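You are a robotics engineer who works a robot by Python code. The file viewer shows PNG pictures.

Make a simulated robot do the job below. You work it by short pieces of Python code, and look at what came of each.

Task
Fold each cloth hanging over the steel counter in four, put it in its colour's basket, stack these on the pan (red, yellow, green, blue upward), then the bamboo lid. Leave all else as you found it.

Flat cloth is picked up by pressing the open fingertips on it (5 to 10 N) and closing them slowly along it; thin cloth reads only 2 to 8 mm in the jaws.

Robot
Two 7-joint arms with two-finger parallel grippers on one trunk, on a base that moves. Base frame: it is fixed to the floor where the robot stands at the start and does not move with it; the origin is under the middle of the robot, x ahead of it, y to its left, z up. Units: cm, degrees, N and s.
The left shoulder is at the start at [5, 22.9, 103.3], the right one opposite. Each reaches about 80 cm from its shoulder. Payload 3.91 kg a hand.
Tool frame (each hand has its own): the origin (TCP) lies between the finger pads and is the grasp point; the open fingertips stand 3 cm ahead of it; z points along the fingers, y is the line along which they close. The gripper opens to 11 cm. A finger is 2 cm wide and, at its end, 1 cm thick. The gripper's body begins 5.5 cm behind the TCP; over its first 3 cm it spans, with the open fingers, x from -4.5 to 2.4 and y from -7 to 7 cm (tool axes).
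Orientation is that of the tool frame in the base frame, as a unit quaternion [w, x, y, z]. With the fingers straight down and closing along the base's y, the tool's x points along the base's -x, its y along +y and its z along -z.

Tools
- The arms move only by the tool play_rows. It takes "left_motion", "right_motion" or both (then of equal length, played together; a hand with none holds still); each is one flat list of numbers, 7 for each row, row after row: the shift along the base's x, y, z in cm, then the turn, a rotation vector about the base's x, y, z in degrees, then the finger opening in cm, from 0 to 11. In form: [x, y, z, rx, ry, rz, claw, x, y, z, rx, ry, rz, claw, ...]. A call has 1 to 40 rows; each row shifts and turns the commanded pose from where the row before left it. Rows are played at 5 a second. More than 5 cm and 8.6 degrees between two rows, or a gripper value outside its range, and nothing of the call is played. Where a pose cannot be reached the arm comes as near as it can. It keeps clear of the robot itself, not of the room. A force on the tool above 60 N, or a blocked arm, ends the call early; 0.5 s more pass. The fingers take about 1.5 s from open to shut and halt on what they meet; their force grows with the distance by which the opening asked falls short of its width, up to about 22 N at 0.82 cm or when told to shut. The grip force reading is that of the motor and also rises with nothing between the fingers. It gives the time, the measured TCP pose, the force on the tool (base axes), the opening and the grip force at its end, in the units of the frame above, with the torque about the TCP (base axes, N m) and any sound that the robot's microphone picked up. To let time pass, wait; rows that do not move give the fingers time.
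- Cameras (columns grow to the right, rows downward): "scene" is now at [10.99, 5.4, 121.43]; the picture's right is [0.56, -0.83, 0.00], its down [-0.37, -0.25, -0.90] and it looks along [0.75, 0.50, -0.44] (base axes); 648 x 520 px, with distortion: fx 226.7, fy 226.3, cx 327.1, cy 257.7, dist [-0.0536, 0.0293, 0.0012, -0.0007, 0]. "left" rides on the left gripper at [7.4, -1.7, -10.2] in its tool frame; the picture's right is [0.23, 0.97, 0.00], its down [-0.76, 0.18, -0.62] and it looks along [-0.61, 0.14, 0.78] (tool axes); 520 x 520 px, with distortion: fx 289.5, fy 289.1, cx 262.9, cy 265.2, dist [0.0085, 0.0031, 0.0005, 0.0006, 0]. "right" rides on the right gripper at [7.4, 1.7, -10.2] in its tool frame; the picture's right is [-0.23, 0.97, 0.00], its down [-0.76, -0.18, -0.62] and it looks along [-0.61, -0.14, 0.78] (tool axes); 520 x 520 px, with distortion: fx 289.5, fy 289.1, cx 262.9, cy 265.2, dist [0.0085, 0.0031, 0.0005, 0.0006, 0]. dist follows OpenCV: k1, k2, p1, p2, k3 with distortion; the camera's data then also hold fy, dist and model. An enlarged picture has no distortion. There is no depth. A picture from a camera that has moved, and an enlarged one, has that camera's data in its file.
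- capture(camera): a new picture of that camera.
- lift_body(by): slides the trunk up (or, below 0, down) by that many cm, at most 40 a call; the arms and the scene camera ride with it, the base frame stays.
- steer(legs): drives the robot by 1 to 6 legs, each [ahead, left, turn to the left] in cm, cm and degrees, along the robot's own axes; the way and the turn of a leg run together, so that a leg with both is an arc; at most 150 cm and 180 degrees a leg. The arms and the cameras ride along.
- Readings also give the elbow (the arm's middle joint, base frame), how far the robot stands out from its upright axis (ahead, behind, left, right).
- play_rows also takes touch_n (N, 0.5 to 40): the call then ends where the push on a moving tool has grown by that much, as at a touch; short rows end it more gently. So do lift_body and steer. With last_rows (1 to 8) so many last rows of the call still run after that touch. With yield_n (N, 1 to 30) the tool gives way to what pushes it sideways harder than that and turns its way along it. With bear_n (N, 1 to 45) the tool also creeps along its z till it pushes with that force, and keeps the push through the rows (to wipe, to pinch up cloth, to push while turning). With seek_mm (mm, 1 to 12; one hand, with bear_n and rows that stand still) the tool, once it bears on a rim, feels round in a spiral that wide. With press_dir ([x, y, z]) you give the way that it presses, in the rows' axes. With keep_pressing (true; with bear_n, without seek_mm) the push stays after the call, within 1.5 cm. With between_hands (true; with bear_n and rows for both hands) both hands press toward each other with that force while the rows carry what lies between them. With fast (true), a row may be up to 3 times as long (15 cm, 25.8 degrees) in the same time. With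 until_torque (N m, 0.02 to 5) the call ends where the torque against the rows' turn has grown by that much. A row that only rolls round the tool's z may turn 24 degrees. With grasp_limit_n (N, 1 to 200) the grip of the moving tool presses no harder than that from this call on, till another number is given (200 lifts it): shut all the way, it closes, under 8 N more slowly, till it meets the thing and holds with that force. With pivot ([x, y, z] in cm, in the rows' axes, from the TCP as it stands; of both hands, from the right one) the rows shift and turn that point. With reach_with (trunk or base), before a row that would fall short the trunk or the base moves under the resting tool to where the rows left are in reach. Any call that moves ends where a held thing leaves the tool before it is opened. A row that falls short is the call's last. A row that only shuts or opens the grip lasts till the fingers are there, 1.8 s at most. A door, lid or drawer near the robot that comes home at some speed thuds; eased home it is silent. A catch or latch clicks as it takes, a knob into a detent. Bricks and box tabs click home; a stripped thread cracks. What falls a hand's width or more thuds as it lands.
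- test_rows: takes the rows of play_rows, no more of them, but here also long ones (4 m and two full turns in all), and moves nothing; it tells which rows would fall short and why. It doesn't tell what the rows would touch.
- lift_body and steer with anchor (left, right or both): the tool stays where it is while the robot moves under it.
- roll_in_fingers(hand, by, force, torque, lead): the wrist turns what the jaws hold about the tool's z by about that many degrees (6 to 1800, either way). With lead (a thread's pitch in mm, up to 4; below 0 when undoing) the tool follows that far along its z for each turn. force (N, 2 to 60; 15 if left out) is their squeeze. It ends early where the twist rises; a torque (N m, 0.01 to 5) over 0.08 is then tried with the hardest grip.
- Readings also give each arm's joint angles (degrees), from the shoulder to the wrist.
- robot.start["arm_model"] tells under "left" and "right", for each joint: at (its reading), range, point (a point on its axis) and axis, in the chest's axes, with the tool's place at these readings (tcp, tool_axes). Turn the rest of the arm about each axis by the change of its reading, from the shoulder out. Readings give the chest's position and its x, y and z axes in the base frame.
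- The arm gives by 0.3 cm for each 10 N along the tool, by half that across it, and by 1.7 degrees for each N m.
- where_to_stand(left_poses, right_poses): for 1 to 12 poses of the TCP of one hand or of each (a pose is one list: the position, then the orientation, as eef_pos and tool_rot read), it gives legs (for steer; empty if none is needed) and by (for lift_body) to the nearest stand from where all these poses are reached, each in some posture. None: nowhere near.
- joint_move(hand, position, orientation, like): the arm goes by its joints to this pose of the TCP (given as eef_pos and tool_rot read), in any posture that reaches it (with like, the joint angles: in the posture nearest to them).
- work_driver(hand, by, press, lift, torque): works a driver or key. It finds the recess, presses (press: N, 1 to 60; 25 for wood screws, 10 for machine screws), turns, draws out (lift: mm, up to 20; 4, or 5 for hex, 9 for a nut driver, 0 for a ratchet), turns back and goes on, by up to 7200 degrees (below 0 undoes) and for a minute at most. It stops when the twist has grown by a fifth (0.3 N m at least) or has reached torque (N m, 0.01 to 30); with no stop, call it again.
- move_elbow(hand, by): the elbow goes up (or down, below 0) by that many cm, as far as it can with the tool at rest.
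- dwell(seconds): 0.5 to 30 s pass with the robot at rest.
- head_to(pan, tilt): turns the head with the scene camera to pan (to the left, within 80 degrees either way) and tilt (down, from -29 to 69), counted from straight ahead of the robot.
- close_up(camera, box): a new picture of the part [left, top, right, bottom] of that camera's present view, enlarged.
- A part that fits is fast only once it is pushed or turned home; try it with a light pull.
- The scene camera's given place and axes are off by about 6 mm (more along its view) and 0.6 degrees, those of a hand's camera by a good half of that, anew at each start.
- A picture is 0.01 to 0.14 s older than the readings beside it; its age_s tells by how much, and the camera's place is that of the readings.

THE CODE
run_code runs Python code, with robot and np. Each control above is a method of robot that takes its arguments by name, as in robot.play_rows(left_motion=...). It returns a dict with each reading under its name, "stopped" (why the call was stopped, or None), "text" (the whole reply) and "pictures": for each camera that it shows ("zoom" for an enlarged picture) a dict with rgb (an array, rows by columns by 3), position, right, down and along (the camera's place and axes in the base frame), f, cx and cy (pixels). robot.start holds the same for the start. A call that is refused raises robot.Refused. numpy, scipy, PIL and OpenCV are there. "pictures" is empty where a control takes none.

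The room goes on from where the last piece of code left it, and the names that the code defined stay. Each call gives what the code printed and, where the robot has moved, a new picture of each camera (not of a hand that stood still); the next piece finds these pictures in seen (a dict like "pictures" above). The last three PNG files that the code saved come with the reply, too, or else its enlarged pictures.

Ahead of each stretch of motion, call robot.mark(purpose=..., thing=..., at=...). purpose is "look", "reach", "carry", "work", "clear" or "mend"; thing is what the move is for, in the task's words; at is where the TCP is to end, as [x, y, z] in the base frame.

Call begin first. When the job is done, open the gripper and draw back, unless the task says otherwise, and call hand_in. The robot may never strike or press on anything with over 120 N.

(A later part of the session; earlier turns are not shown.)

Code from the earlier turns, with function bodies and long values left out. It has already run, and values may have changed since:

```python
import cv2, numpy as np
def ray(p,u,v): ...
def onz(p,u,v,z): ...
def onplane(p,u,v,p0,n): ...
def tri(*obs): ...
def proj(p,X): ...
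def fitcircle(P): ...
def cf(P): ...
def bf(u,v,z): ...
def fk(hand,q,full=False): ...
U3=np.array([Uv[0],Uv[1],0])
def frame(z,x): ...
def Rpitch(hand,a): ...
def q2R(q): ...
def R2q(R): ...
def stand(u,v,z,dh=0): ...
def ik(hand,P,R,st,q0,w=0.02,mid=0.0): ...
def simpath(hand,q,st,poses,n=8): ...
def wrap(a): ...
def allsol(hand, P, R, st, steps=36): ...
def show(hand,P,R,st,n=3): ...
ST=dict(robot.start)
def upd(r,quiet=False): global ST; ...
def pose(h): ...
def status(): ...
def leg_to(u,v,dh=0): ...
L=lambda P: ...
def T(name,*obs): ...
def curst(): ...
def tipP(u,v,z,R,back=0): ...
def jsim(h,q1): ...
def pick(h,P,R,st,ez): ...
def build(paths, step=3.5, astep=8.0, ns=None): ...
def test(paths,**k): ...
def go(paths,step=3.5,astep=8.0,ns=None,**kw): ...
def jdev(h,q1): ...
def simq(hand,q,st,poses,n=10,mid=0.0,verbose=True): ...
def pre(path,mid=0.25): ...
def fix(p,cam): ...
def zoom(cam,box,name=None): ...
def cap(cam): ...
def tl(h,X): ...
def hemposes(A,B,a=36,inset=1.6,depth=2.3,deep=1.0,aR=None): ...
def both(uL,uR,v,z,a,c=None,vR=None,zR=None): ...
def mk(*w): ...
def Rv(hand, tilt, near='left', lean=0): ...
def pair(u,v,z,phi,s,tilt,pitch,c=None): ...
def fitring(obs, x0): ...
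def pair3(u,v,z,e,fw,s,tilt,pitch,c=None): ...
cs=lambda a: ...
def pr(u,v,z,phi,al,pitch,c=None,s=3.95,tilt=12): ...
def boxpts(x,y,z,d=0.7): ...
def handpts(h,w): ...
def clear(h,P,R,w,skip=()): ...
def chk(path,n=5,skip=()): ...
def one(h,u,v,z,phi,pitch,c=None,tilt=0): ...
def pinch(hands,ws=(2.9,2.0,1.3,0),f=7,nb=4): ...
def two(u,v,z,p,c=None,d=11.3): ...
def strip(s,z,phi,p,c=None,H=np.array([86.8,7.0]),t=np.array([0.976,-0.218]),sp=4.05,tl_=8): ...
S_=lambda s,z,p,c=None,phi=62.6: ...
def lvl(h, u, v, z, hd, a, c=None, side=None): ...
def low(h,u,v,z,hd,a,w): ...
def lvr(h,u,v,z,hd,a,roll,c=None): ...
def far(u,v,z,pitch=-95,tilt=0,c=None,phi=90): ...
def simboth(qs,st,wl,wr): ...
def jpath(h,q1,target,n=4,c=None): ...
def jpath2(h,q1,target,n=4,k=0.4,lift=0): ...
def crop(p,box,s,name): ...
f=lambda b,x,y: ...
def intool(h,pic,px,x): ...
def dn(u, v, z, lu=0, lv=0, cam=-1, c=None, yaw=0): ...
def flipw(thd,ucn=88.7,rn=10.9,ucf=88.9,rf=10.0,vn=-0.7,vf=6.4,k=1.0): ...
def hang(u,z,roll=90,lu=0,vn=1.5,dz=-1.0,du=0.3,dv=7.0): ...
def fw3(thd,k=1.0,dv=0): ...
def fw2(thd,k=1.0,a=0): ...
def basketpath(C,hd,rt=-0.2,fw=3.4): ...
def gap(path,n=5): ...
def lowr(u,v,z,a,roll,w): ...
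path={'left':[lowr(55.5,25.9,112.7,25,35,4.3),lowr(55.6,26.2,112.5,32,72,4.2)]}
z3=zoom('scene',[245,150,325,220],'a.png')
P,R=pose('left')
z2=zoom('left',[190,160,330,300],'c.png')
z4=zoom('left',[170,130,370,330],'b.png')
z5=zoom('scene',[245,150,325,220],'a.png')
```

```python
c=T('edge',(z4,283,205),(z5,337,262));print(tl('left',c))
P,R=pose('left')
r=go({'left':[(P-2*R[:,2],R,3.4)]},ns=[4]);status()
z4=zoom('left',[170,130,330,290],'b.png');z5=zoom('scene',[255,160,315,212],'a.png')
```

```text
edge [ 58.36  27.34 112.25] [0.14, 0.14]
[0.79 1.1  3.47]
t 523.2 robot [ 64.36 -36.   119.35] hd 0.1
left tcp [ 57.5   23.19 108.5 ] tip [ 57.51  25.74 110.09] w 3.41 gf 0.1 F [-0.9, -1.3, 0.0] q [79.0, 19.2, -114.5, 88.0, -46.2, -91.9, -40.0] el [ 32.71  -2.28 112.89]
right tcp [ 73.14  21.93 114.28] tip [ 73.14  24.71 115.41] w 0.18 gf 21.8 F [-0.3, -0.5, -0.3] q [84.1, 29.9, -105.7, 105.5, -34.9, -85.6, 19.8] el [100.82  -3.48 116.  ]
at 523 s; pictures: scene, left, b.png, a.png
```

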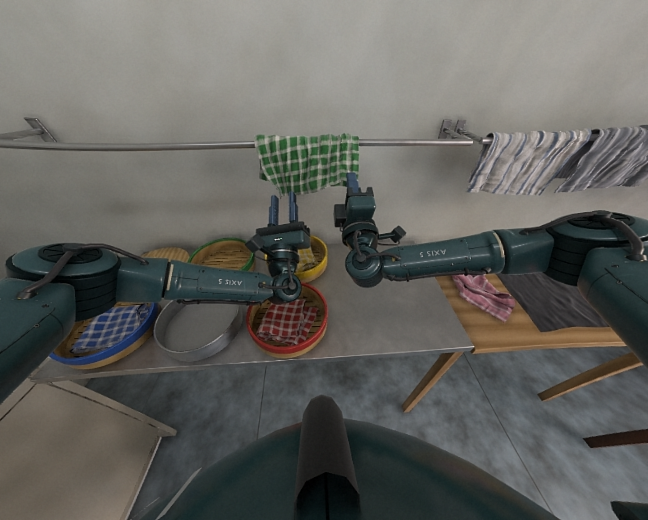

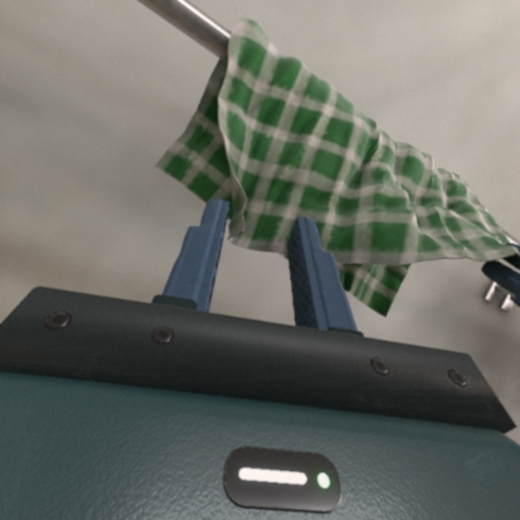

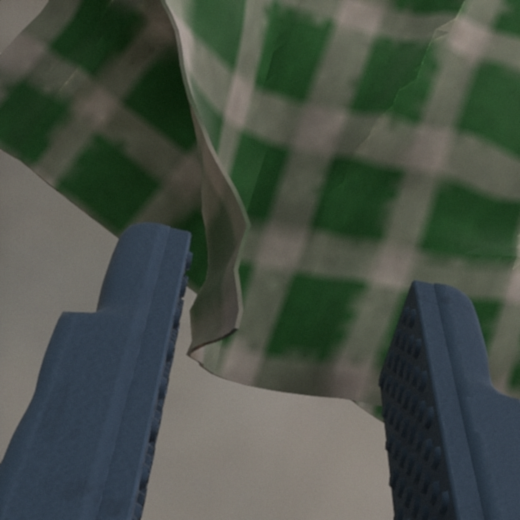

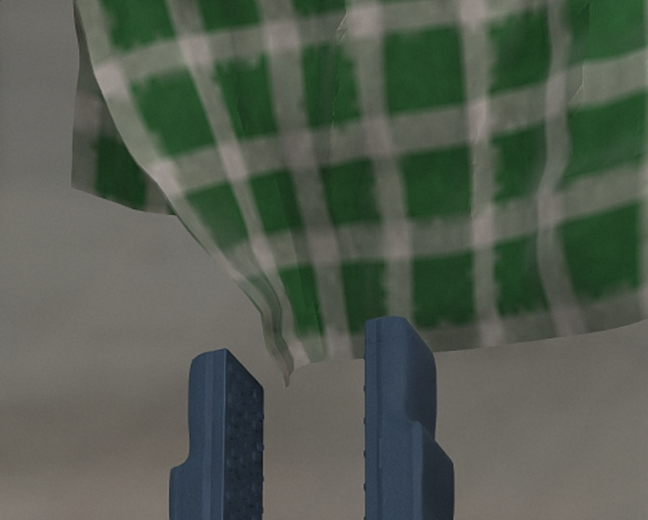

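```python
for n,a,b in(('corner',(236,329),(287,386)),('edge1',(240,305),(268,340)),('edge2',(247,222),(262,312)),('hemfold',(188,354),(293,371)),('hem2',(240,380),(325,361)),('hem3',(350,399),(400,355))):
    c=T(n,(z4,*a),(z5,*b));print('   ',tl('left',c))
print(cf(np.array(z4['position'])),cf(np.array(z5['position'])))
P,R=pose('left');w=ST['left_gripper_width']
print([proj(z5,P+R@np.array([x,s*w/2,3])).round().tolist() for s in(-1,1) for x in(1,-1)])
print([proj(z4,P+R@np.array([x,s*w/2,3])).round().tolist() for s in(-1,1) for x in(1,-1)])
zr=zoom('right',[200,130,400,330],'c.png')
```

```text
corner [ 56.97  25.75 109.46] [0.01, 0.01]
    [-0.34 -0.68  2.67]
edge1 [ 56.78  26.62 110.06] [0.32, 0.32]
    [-0.24 -0.84  3.73]
edge2 [ 56.52  26.37 111.11] [0.01, 0.01]
    [ 0.82 -0.78  4.08]
hemfold [ 56.85  27.89 108.78] [0.02, 0.02]
    [-1.93 -1.32  4.13]
hem2 [ 57.8   27.96 108.87] [0.19, 0.19]
    [-2.19 -0.4   4.25]
hem3 [ 59.71  27.23 109.39] [0.1, 0.1]
    [-1.99  1.67  3.9 ]
[ 53.71  11.07 108.74] [ 64.79 -24.59 134.95]
[[[223.0, 354.0]], [[262.0, 396.0]], [[353.0, 327.0]], [[388.0, 369.0]]]
[[[187.0, 229.0]], [[167.0, 340.0]], [[403.0, 275.0]], [[368.0, 378.0]]]
at 523 s; pictures: c.png
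```

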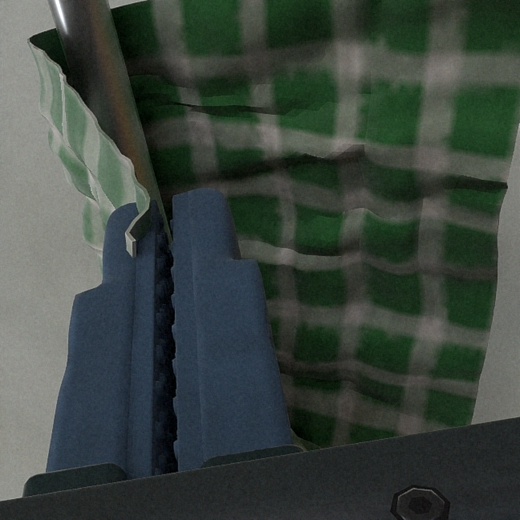

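```python
P,R,_=lvr('left',56.8,28.7,111.1,0,42,33)
path={'left':[(P-3.3*R[:,2],R,4.3),(P,R,4.3)]}
chk(path);pre(path)
r=go(path,step=[2,1.2],astep=8.4);status()
z4=zoom('left',[180,140,340,300],'b.png');z5=zoom('scene',[255,160,315,212],'a.png')
```

```text
left [((14.9, 'yellow'), (5.8, 'red')), ((15.4, 'yellow'), (6.3, 'red'))]
  left [  68.   18. -106.   75.  -64.  -90.    3.] 0.0 elbow [ 33.63  -3.62 107.74] min z 107.7
  left [  68.   17. -100.   72.  -66.  -84.    3.] 0.0 elbow [ 33.96  -3.52 107.79] min z 107.7
t 525.7 robot [ 64.36 -36.   119.46] hd 0.1
left tcp [ 56.89  26.45 109.04] tip [ 56.89  28.69 111.04] w 4.34 gf 0.0 F [-1.6, -1.3, 0.3] q [73.0, 15.7, -108.3, 71.5, -59.0, -88.3, 5.9] el [ 34.61  -2.58 110.  ]
right tcp [ 73.14  21.93 114.28] tip [ 73.14  24.71 115.41] w 0.18 gf 22.1 F [-0.3, -0.2, -0.5] q [84.0, 29.8, -105.7, 105.4, -35.0, -85.6, 19.9] el [100.82  -3.48 116.  ]
at 526 s; pictures: scene, left, b.png, a.png
```

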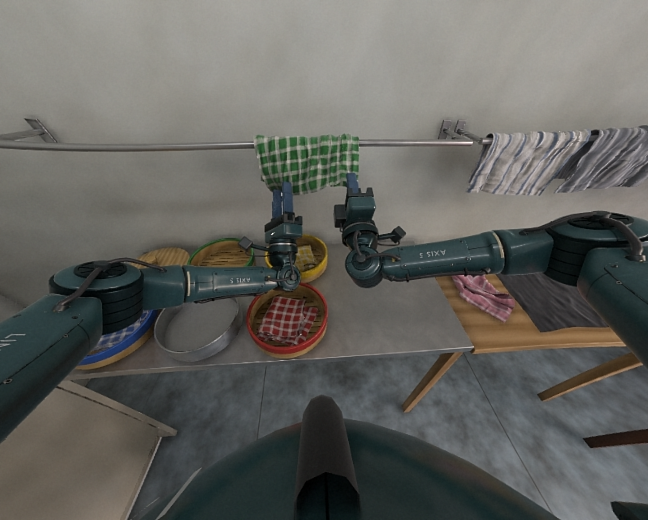

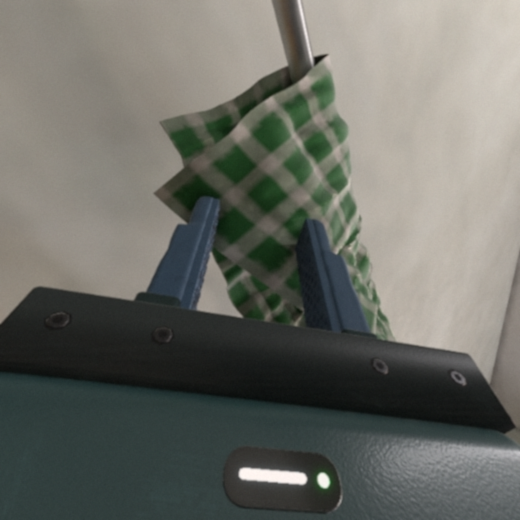

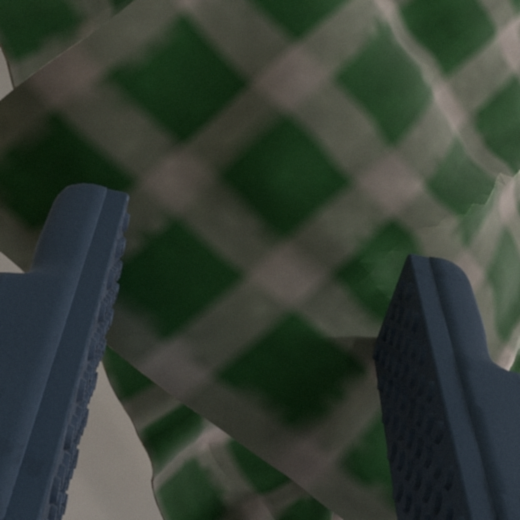

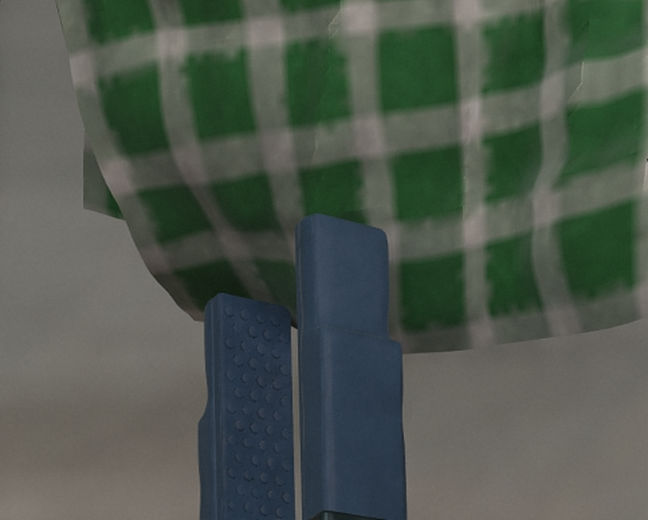

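```python
path={'left':[lvl('left',55.0,25.3,107.9,0,36,4.3)]}
chk(path)
r=go(path,step=1.6,astep=8.4);status()
z4=zoom('left',[150,100,330,280],'b.png');z5=zoom('scene',[245,155,315,215],'a.png')
```

```text
left [((14.4, 'red'), (4.3, 'red'))]
t 527.1 robot [ 64.36 -36.   119.42] hd 0.1
left tcp [ 54.97  22.93 106.09] tip [ 54.99  25.35 107.86] w 4.34 gf 0.0 F [-1.1, -0.8, 0.3] q [68.4, 23.3, -105.6, 84.1, -60.9, -88.0, 33.0] el [ 30.72  -4.47 108.2 ]
right tcp [ 73.16  21.94 114.28] tip [ 73.16  24.72 115.41] w 0.18 gf 21.8 F [-0.3, -0.2, -0.4] q [84.0, 29.9, -105.7, 105.5, -35.0, -85.6, 19.8] el [100.82  -3.48 116.  ]
at 527 s; pictures: scene, left, b.png, a.png
```

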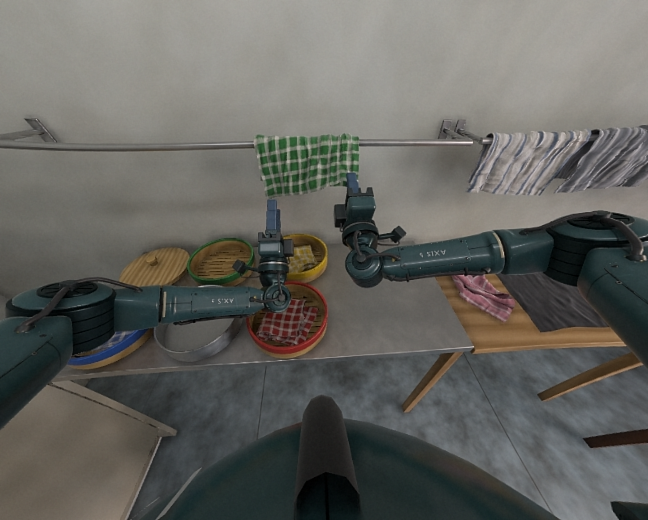

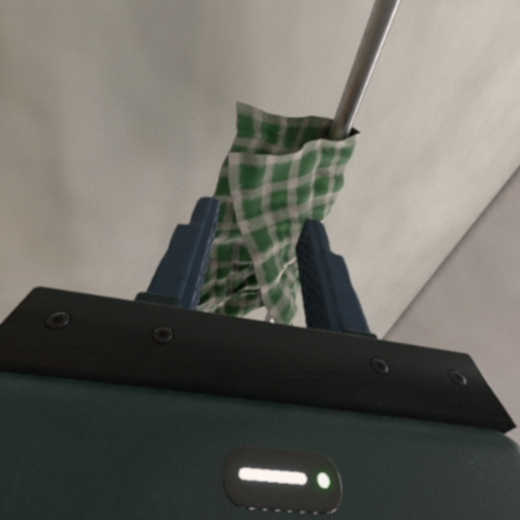

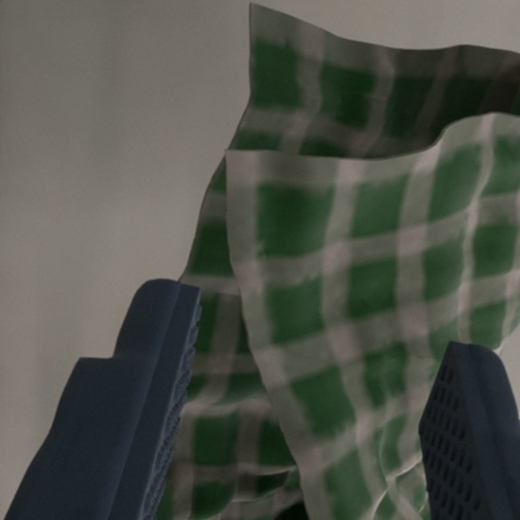

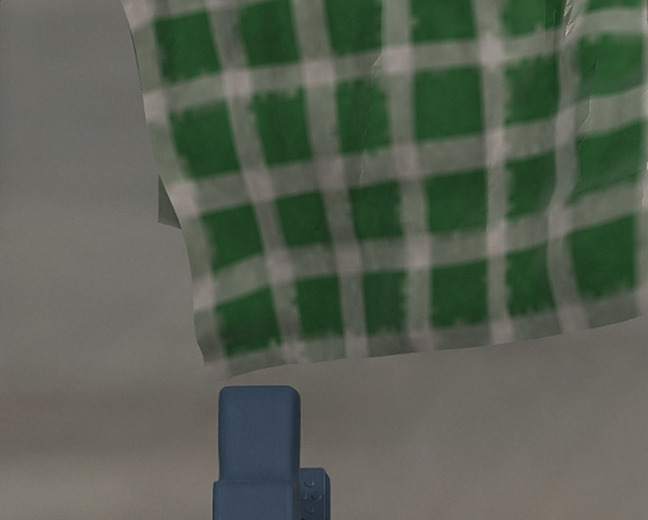

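```python
A=T('FL',(z4,225,150),(z5,209,381));T('BL',(z4,250,3),(z5,159,222))
T('hem1',(z4,232,265),(z5,293,362));T('hem2',(z4,252,350),(z5,358,358))
print('back hem',[cf(onplane(z4,*p,bf(u,0,0),U3)).round(1).tolist() for p,u in(((249,95),53.8),((222,160),55),((200,215),56.5))])
```

```text
FL [ 52.69  29.11 107.86] [0.01, 0.01]
BL [ 51.11  33.59 110.93] [0.01, 0.01]
hem1 [ 55.19  29.13 108.44] [0.09, 0.09]
hem2 [ 57.11  28.54 108.89] [0.23, 0.23]
back hem [[53.8, 35.8, 112.9], [55.0, 34.4, 111.4], [56.5, 34.4, 110.9]]
at 527 s; pictures: none, as the robot has not moved
```

```python
PL,RL,_,_=hemposes((52.7,29.15,107.87),(72.7,29.15,111.5),a=40,deep=1.0,depth=2.45,inset=1.6)
path={'left':[(PL-3.2*RL[:,2],RL,4.3),(PL,RL,4.3)]}
chk(path)
robot.mark(purpose='reach',thing='green cloth',at=L(PL))
r=go(path,step=[2,1.4]);status()
z4=zoom('left',[180,120,360,300],'b.png');z5=zoom('scene',[245,155,315,215],'a.png')
```

```text
left [((14.4, 'red'), (4.5, 'red')), ((15.0, 'yellow'), (5.9, 'red'))]
t 528.6 robot [ 64.36 -36.   119.52] hd 0.1
left tcp [ 54.19  27.79 108.72] tip [ 53.82  30.08 110.62] w 4.34 gf 0.0 F [-0.7, -1.3, -0.1] q [68.9, 16.6, -100.2, 69.5, -59.0, -87.0, 45.0] el [ 34.26  -3.32 108.31]
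right tcp [ 73.14  21.92 114.28] tip [ 73.14  24.7  115.41] w 0.18 gf 21.9 F [-0.6, -0.5, -0.2] q [83.9, 29.8, -105.8, 105.4, -35.1, -85.6, 19.9] el [100.77  -3.59 115.99]
at 529 s; pictures: scene, left, b.png, a.png
```

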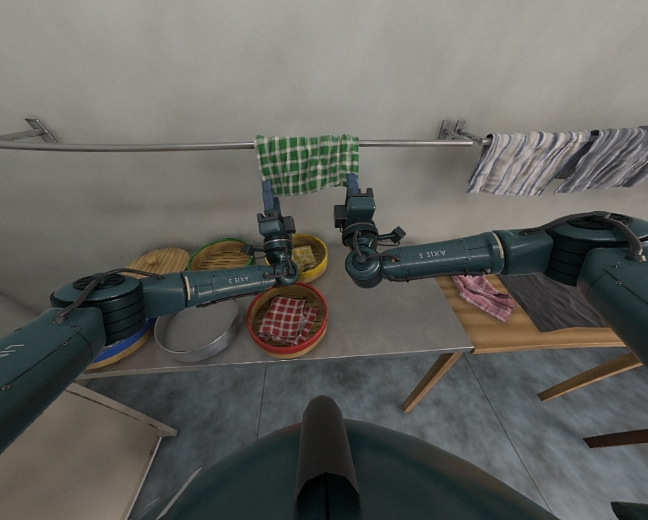

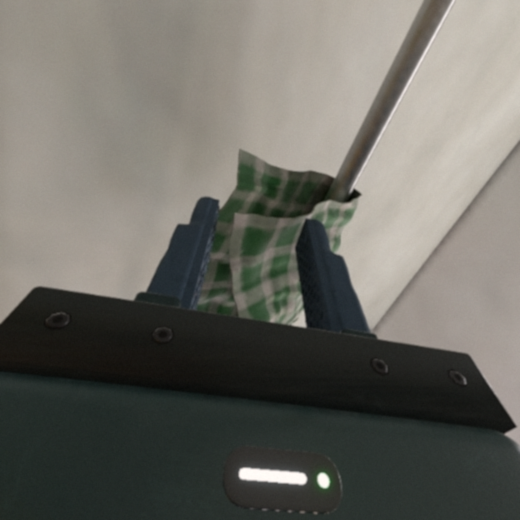

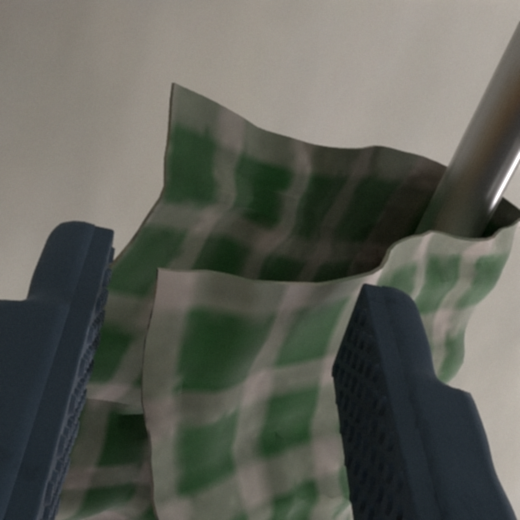

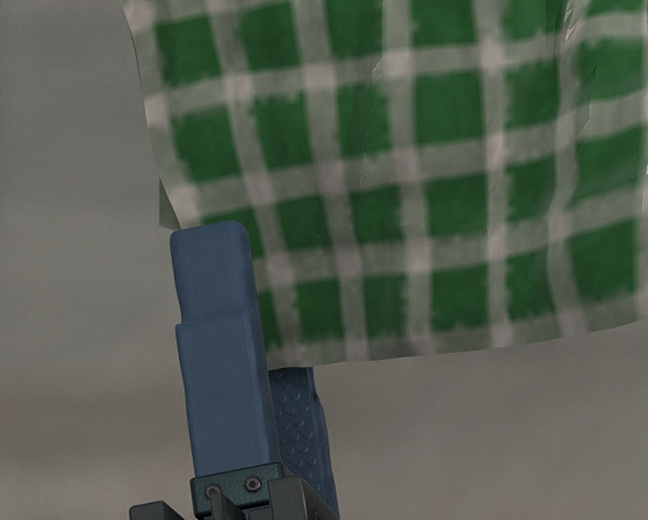

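```python
r=go({'left':[(None,None,0)]},ns=[1]);status()
robot.mark(purpose='carry',thing='green cloth',at=L(both(77,97.5,13,90,-50)[0][0]))
r=go(mk(both(53.0,73.2,24.3,116,20)),step=3);status()
zl=zoom('left',[130,90,390,350],'b.png');zr=zoom('right',[130,90,390,350],'c.png')
```

```text
t 529.5 robot [ 64.36 -36.   119.52] hd 0.1
left tcp [ 54.2   27.82 108.74] tip [ 53.83  30.11 110.64] w 0.18 gf 22.0 F [-0.7, -1.4, -0.1] q [68.9, 16.5, -100.2, 69.5, -58.9, -86.9, 45.0] el [ 34.26  -3.32 108.31]
right tcp [ 73.15  21.93 114.28] tip [ 73.15  24.71 115.41] w 0.18 gf 21.9 F [-0.6, -0.4, 0.0] q [83.9, 29.8, -105.8, 105.4, -35.1, -85.6, 19.9] el [100.77  -3.59 115.99]
t 530.7 robot [ 64.36 -36.   119.4 ] hd 0.1
left tcp [ 53.03  21.52 114.93] tip [ 53.04  24.34 115.95] w 0.18 gf 21.7 F [-0.6, -0.5, -0.4] q [79.9, 35.3, -98.6, 109.5, -35.1, -80.4, 14.9] el [ 24.92  -5.51 114.5 ]
right tcp [ 73.21  21.56 115.03] tip [ 73.22  24.38 116.05] w 0.18 gf 22.2 F [-0.4, -0.1, -0.2] q [85.1, 30.7, -104.5, 108.0, -31.5, -85.3, 17.7] el [101.16  -3.72 116.51]
at 531 s; pictures: scene, right, left, b.png, c.png
```

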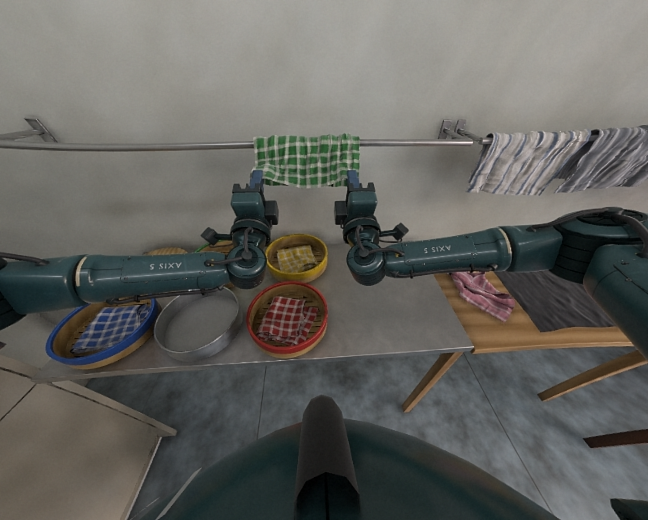

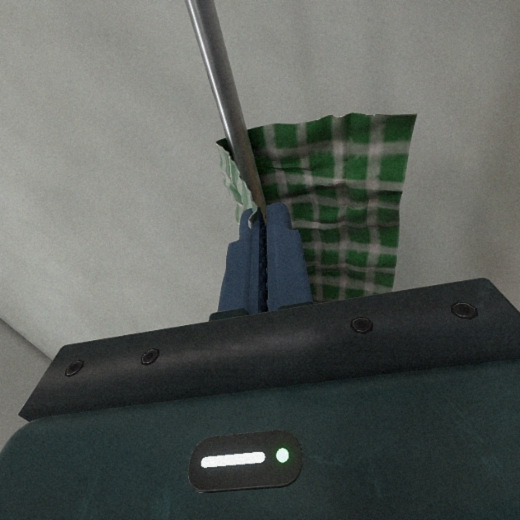

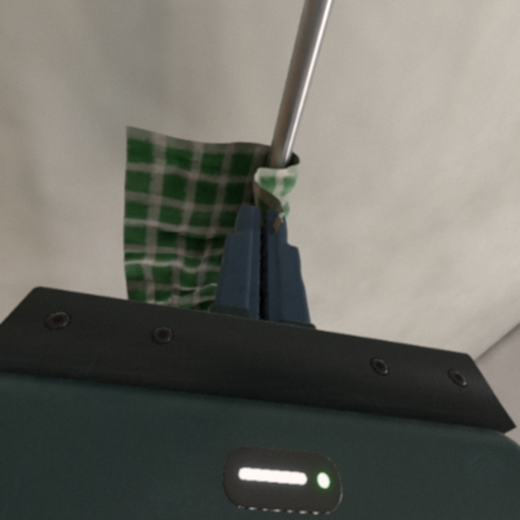

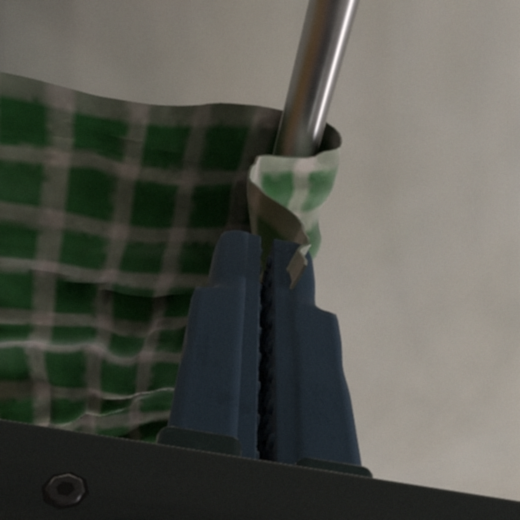

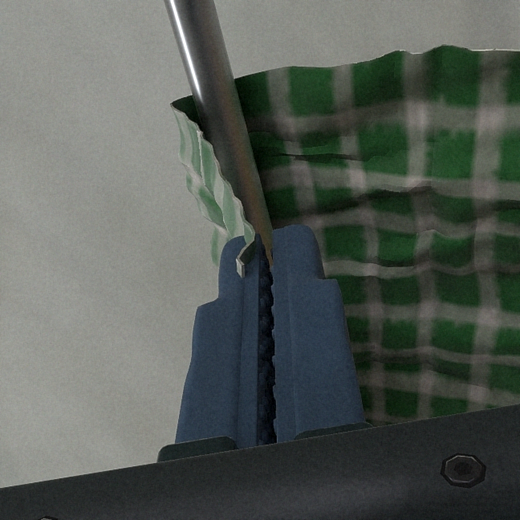

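```python
path=mk(both(53.0,73.3,20.5,125.5,3),both(53.0,73.3,11.8,125,0))
pre(path);r=test(path)
r=go(path,step=3.2);status()
zb=zoom('scene',[225,90,415,250],'a.png')
```

```text
left [ 94.  39. -84. 123.   4. -85.  -5.] 0.0 elbow [ 23.46  -6.05 121.19] min z 115.1
  left [  95.   39.  -81.  140.   11. -101.   -5.] 0.0 elbow [ 23.36  -6.2  122.03] min z 121.2
  right [ 98.  35. -88. 122.   6. -87.  -2.] 0.0 elbow [103.15  -4.86 123.  ] min z 117.1
  right [  99.   34.  -85.  138.   13. -104.   -1.] 0.0 elbow [102.87  -4.83 123.93] min z 123.1
7 rows: every row is in reach
t 532.8 robot [ 64.36 -36.   119.51] hd 0.1
left tcp [ 52.84   8.76 124.94] tip [ 52.84  11.76 124.94] w 0.18 gf 21.6 F [-1.0, -1.0, -0.3] q [96.3, 39.4, -82.2, 140.0, 11.4, -100.9, -3.8] el [ 23.03  -6.47 122.5 ]
right tcp [ 73.33   8.72 124.98] tip [ 73.32  11.72 124.98] w 0.18 gf 22.0 F [-0.3, -0.3, -0.6] q [101.2, 34.5, -86.9, 137.9, 13.3, -103.7, 0.4] el [102.94  -5.04 124.79]
at 533 s; pictures: scene, right, left, a.png
```

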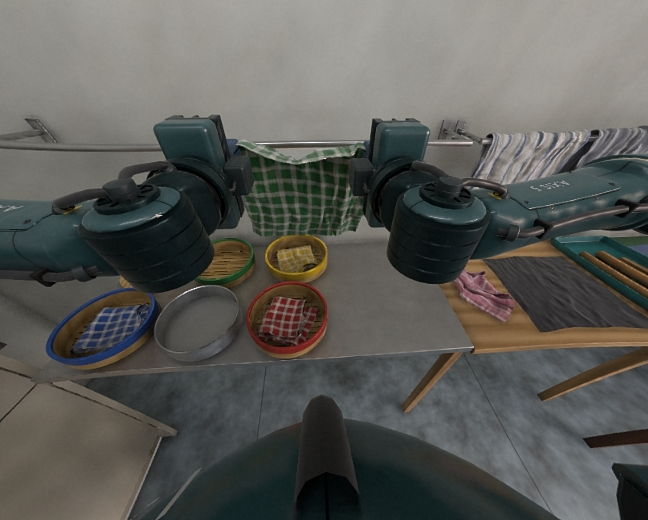

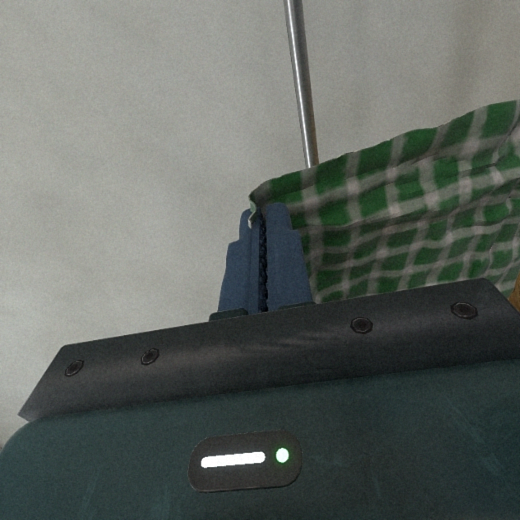

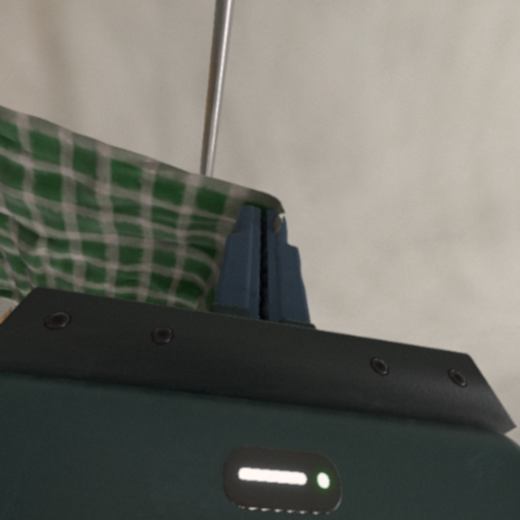

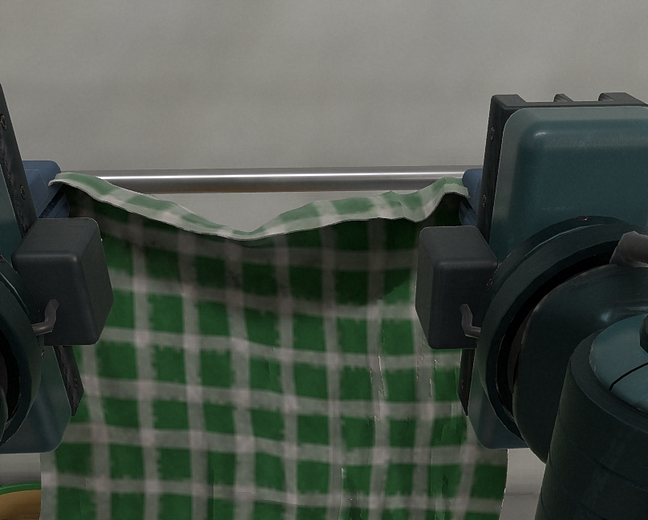

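```python
r=upd(robot.steer(legs=[leg_to(86.5,-47.6)]));status()
uL,uR=76.8,97.5
W=[both(uL,uR,-3.0,104,-12)]
pre(mk(*W));r=test(mk(*W))
r=go(mk(*W),step=3.4);status()
zb=zoom('scene',[235,200,395,350],'a.png')
```

```text
t 539.7 robot [ 86.34 -47.65 119.52] hd 0.2
left tcp [ 74.89  -2.71 125.02] tip [ 74.91   0.29 125.02] w 0.18 gf 21.7 F [-0.7, -1.0, -0.1] q [96.3, 39.4, -82.1, 139.9, 11.5, -100.9, -3.8] el [ 45.01 -17.77 122.61]
right tcp [ 95.33  -2.75 124.99] tip [ 95.34   0.25 124.99] w 0.18 gf 22.0 F [-0.3, -0.5, -0.2] q [101.2, 34.5, -86.9, 137.9, 13.3, -103.7, 0.4] el [124.92 -16.63 124.79]
  left [  74.   33. -104.  139.  -12. -107.    8.] 0.0 elbow [ 47.86 -16.98 111.57] min z 111.6
  right [  79.   37. -109.  141.  -11. -105.   12.] 0.0 elbow [126.24 -17.52 113.98] min z 114.0
6 rows: every row is in reach
t 541.9 robot [ 86.36 -47.66 119.58] hd 0.2
left tcp [ 76.78  -5.96 104.65] tip [ 76.78  -3.02 104.03] w 0.18 gf 22.1 F [-0.7, -1.1, 0.2] q [74.9, 33.1, -104.7, 138.7, -11.5, -106.6, 8.9] el [ 47.84 -16.79 112.1 ]
right tcp [ 97.51  -6.03 104.63] tip [ 97.51  -3.1  104.  ] w 0.18 gf 22.2 F [-0.6, -0.3, -0.3] q [80.0, 36.9, -109.9, 141.0, -10.1, -105.0, 13.2] el [126.05 -17.31 114.4 ]
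at 542 s; pictures: scene, right, left, a.png
```

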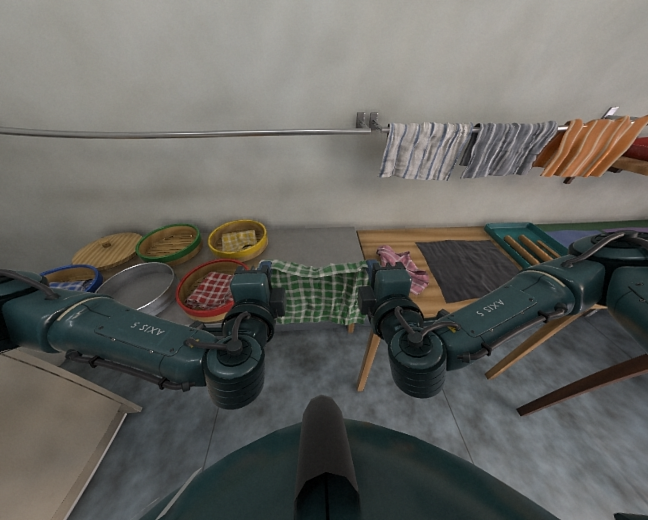

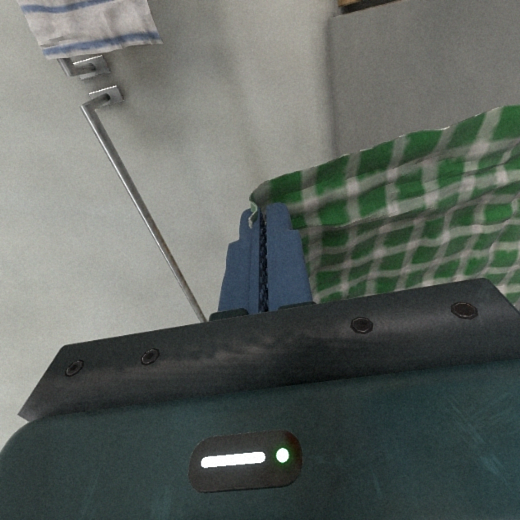

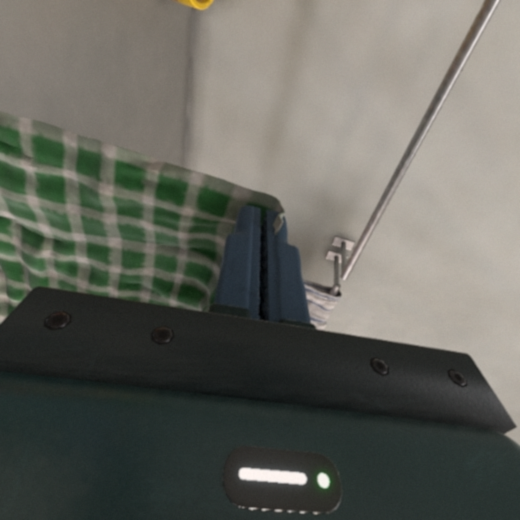

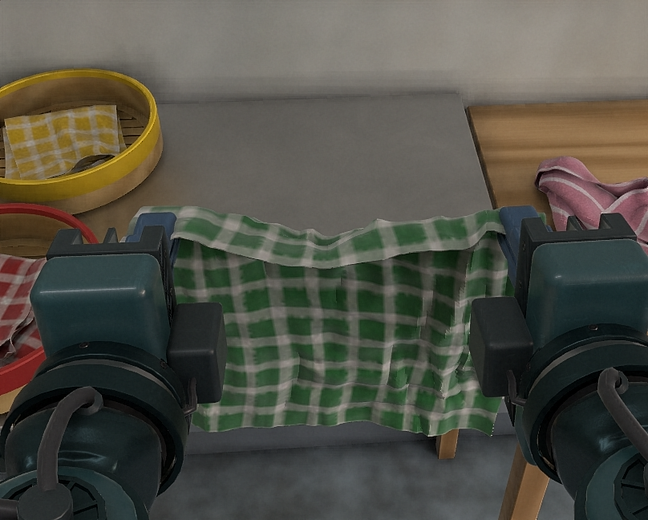

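```python
W=[both(uL,uR,-2.6,99.5,-18),both(uL,uR,3,93,-36,vR=3.5),both(uL,uR,13.0,90,-50,vR=15.3)]
robot.mark(purpose='work',thing='green cloth',at=L(both(uL,uR,0,82.5,-15)[0][0]))
r=go(mk(*W),step=[3,3,2.4]);status()
zb=zoom('scene',[250,250,390,350],'a.png')
```

```text
t 545.3 robot [ 86.35 -47.67 119.57] hd 0.2
left tcp [76.83 11.06 92.34] tip [76.84 12.99 90.04] w 0.18 gf 22.0 F [-0.5, -0.8, 0.0] q [76.4, 27.1, -94.5, 91.0, 37.9, -66.3, -12.2] el [ 50.81 -15.12 112.69]
right tcp [97.49 13.43 92.29] tip [97.48 15.35 89.99] w 0.18 gf 21.6 F [-0.6, -0.4, -0.2] q [81.7, 27.6, -101.4, 86.4, 42.8, -59.2, -12.3] el [121.65 -14.72 115.11]
at 546 s; pictures: scene, right, left, a.png
```

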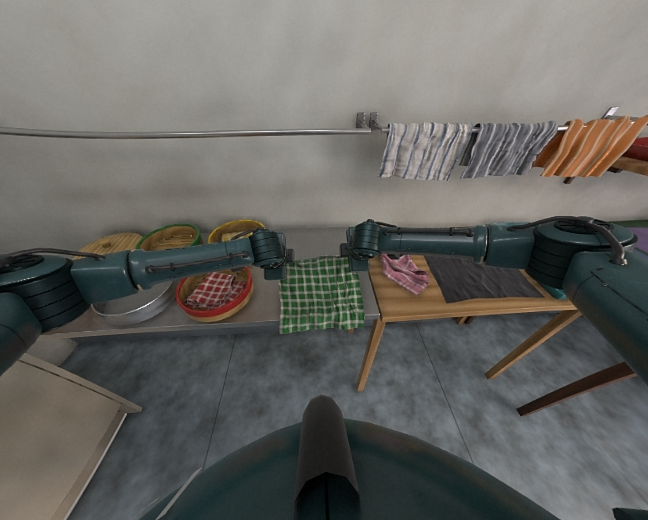

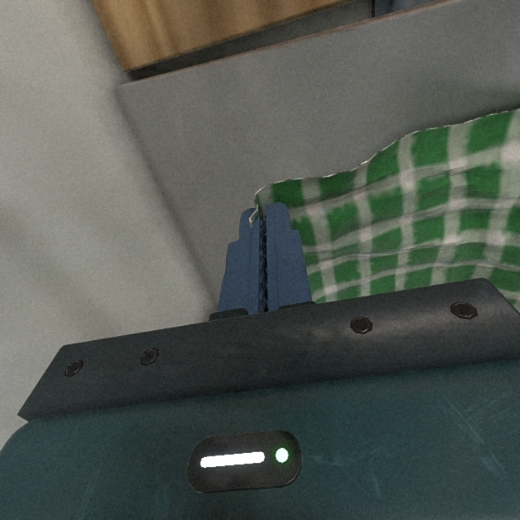

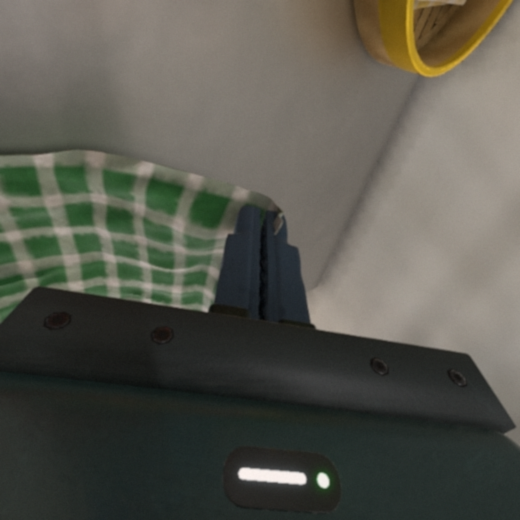

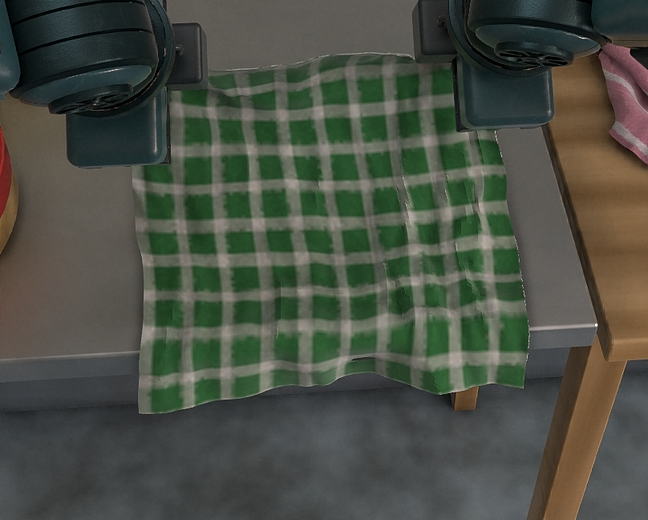

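```python
import inspect
status()
p=cap('scene')
from PIL import Image
Image.fromarray(p['rgb']).resize((1296,1040)).save('s.png')
```

```text
t 545.3 robot [ 86.35 -47.67 119.57] hd 0.2
left tcp [76.83 11.06 92.34] tip [76.84 12.99 90.04] w 0.18 gf 22.0 F [-0.5, -0.8, 0.0] q [76.4, 27.1, -94.5, 91.0, 37.9, -66.3, -12.2] el [ 50.81 -15.12 112.69]
right tcp [97.49 13.43 92.29] tip [97.48 15.35 89.99] w 0.18 gf 21.6 F [-0.6, -0.4, -0.2] q [81.7, 27.6, -101.4, 86.4, 42.8, -59.2, -12.3] el [121.65 -14.72 115.11]
at 546 s; pictures: s.png
```

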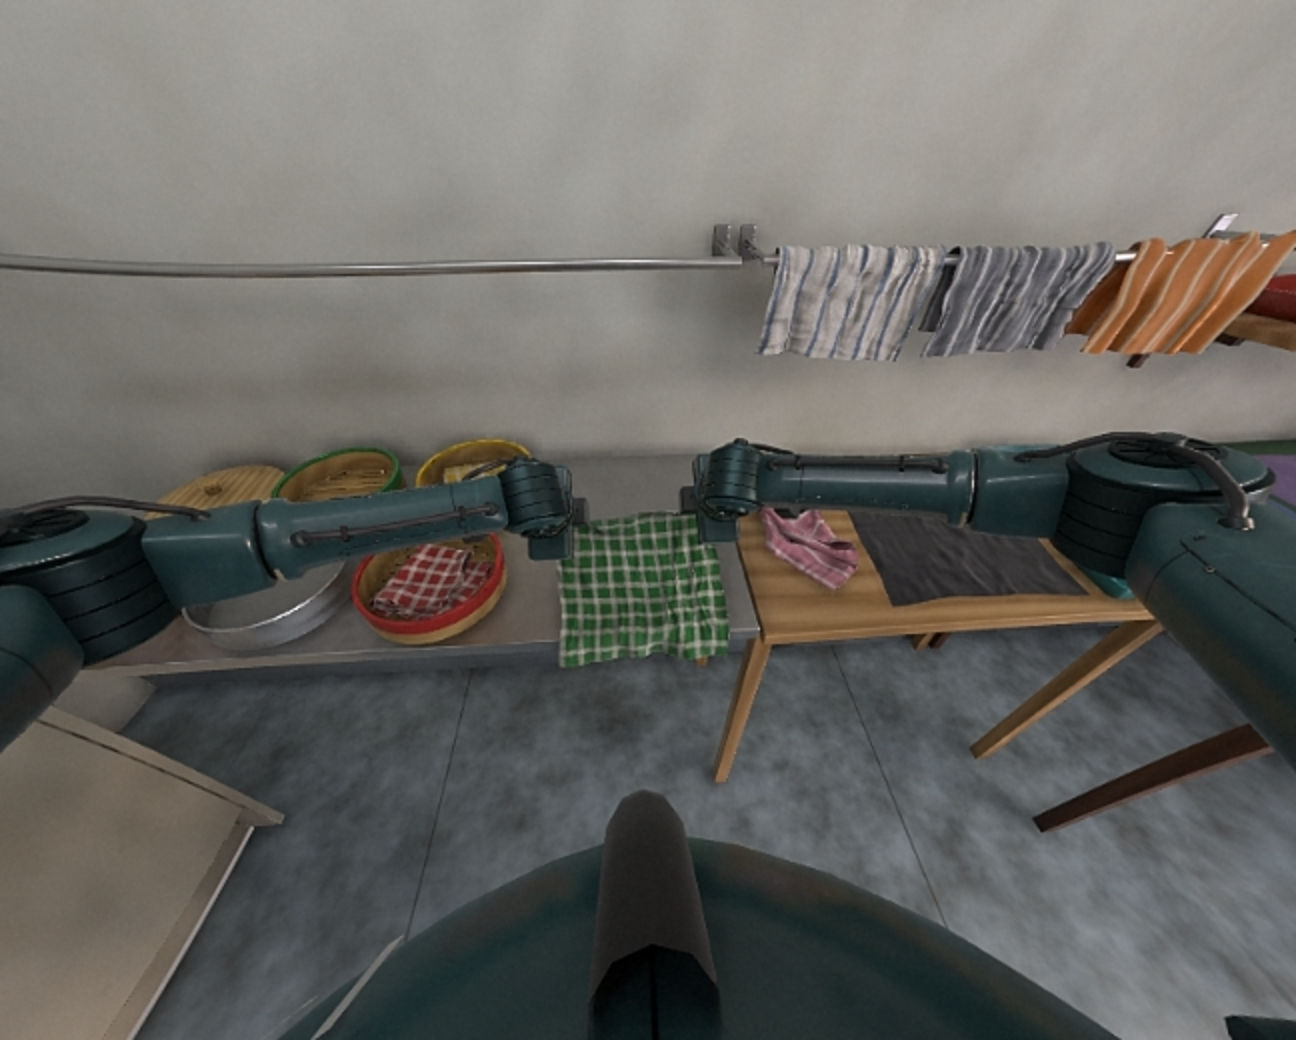

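```python
z=zoom('scene',[250,230,400,350],'a.png')
pl=cap('left'); pr_=cap('right')
Image.fromarray(np.hstack([pl['rgb'],pr_['rgb']])).save('b.png')
```

```text
at 546 s; pictures: a.png, b.png
```

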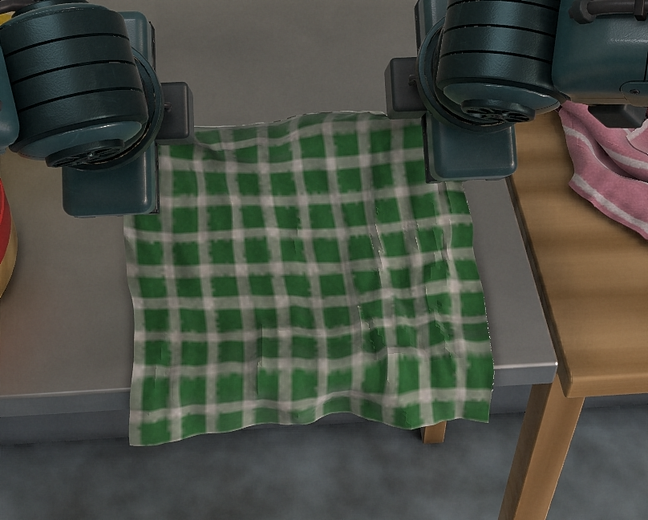

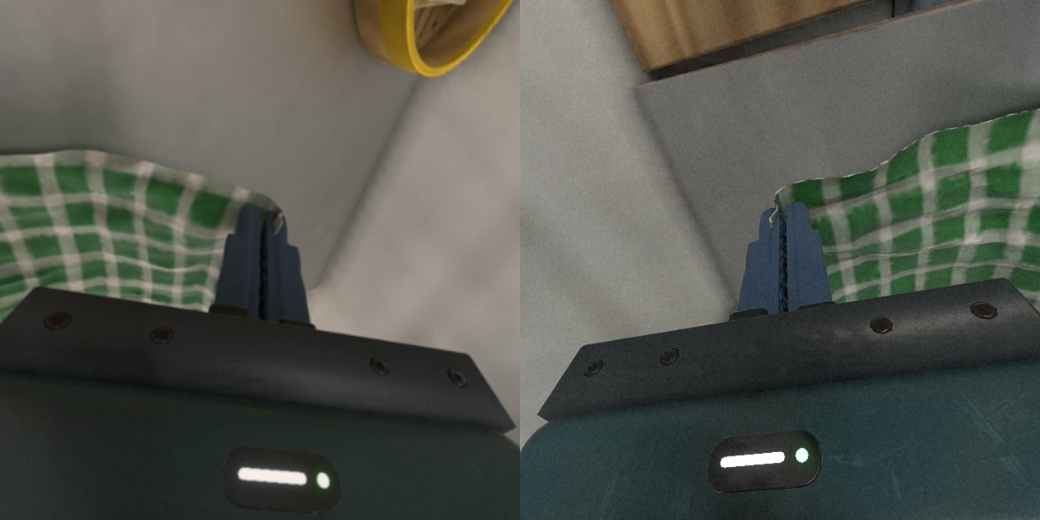

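```python
path=mk(both(76.8,97.5,14.8,90,-50,None,vR=18.3))
print(test(path))
robot.mark(purpose='work',thing='green cloth',at=list(map(float,path['left'][-1][0])))
r=go(path,step=1.2)
status()
z=zoom('scene',[250,230,400,350],'a.png')
```

```text
1 rows: every row is in reach
{'stopped': None, 'text': 'every row is in reach', 'every row is in reach': '', 'pictures': {}}
t 547.2 robot [ 86.36 -47.66 119.57] hd 0.2
left tcp [76.78 12.96 92.27] tip [76.77 14.89 89.98] w 0.18 gf 21.9 F [0.1, -0.8, 0.1] q [76.5, 25.2, -94.1, 85.9, 39.1, -64.4, -15.0] el [ 51.78 -14.71 112.71]
right tcp [97.46 16.37 92.36] tip [97.46 18.3  90.06] w 0.18 gf 21.5 F [-0.5, 0.0, -0.3] q [81.6, 24.4, -100.6, 78.0, 45.9, -56.0, -18.1] el [120.05 -14.1  114.99]
at 547 s; pictures: scene, right, left, a.png
```

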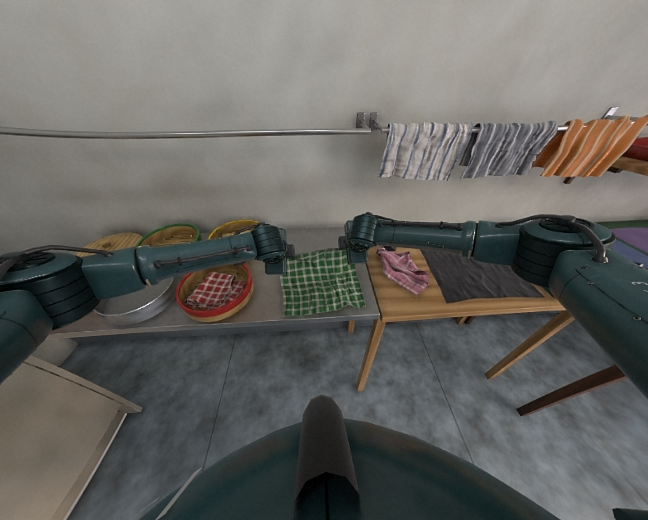

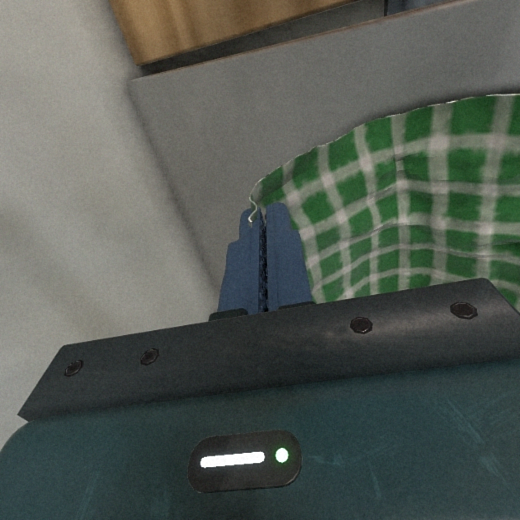

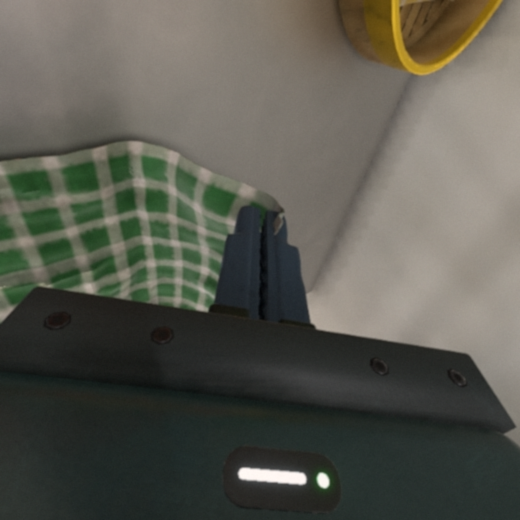

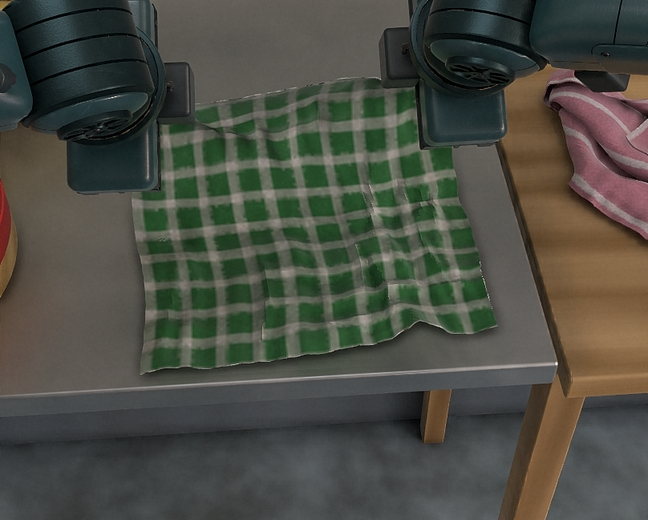

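```python
for nm,(x,y) in dict(L=(140,374),M=(320,353),R=(497,326),Lside=(135,200),Rside=(455,160),edgeL=(140,390),edgeR=(497,367)).items():
    print(nm, cf(onz(z,x,y,80.1)).round(2))
```

```text
L [76.48  1.02 80.1 ]
M [88.42  1.85 80.1 ]
R [100.71   3.22  80.1 ]
Lside [74.83 16.9  80.1 ]
Rside [100.47  19.64  80.1 ]
edgeL [76.58 -0.19 80.1 ]
edgeR [100.07  -0.04  80.1 ]
at 547 s; pictures: none, as the robot has not moved
```

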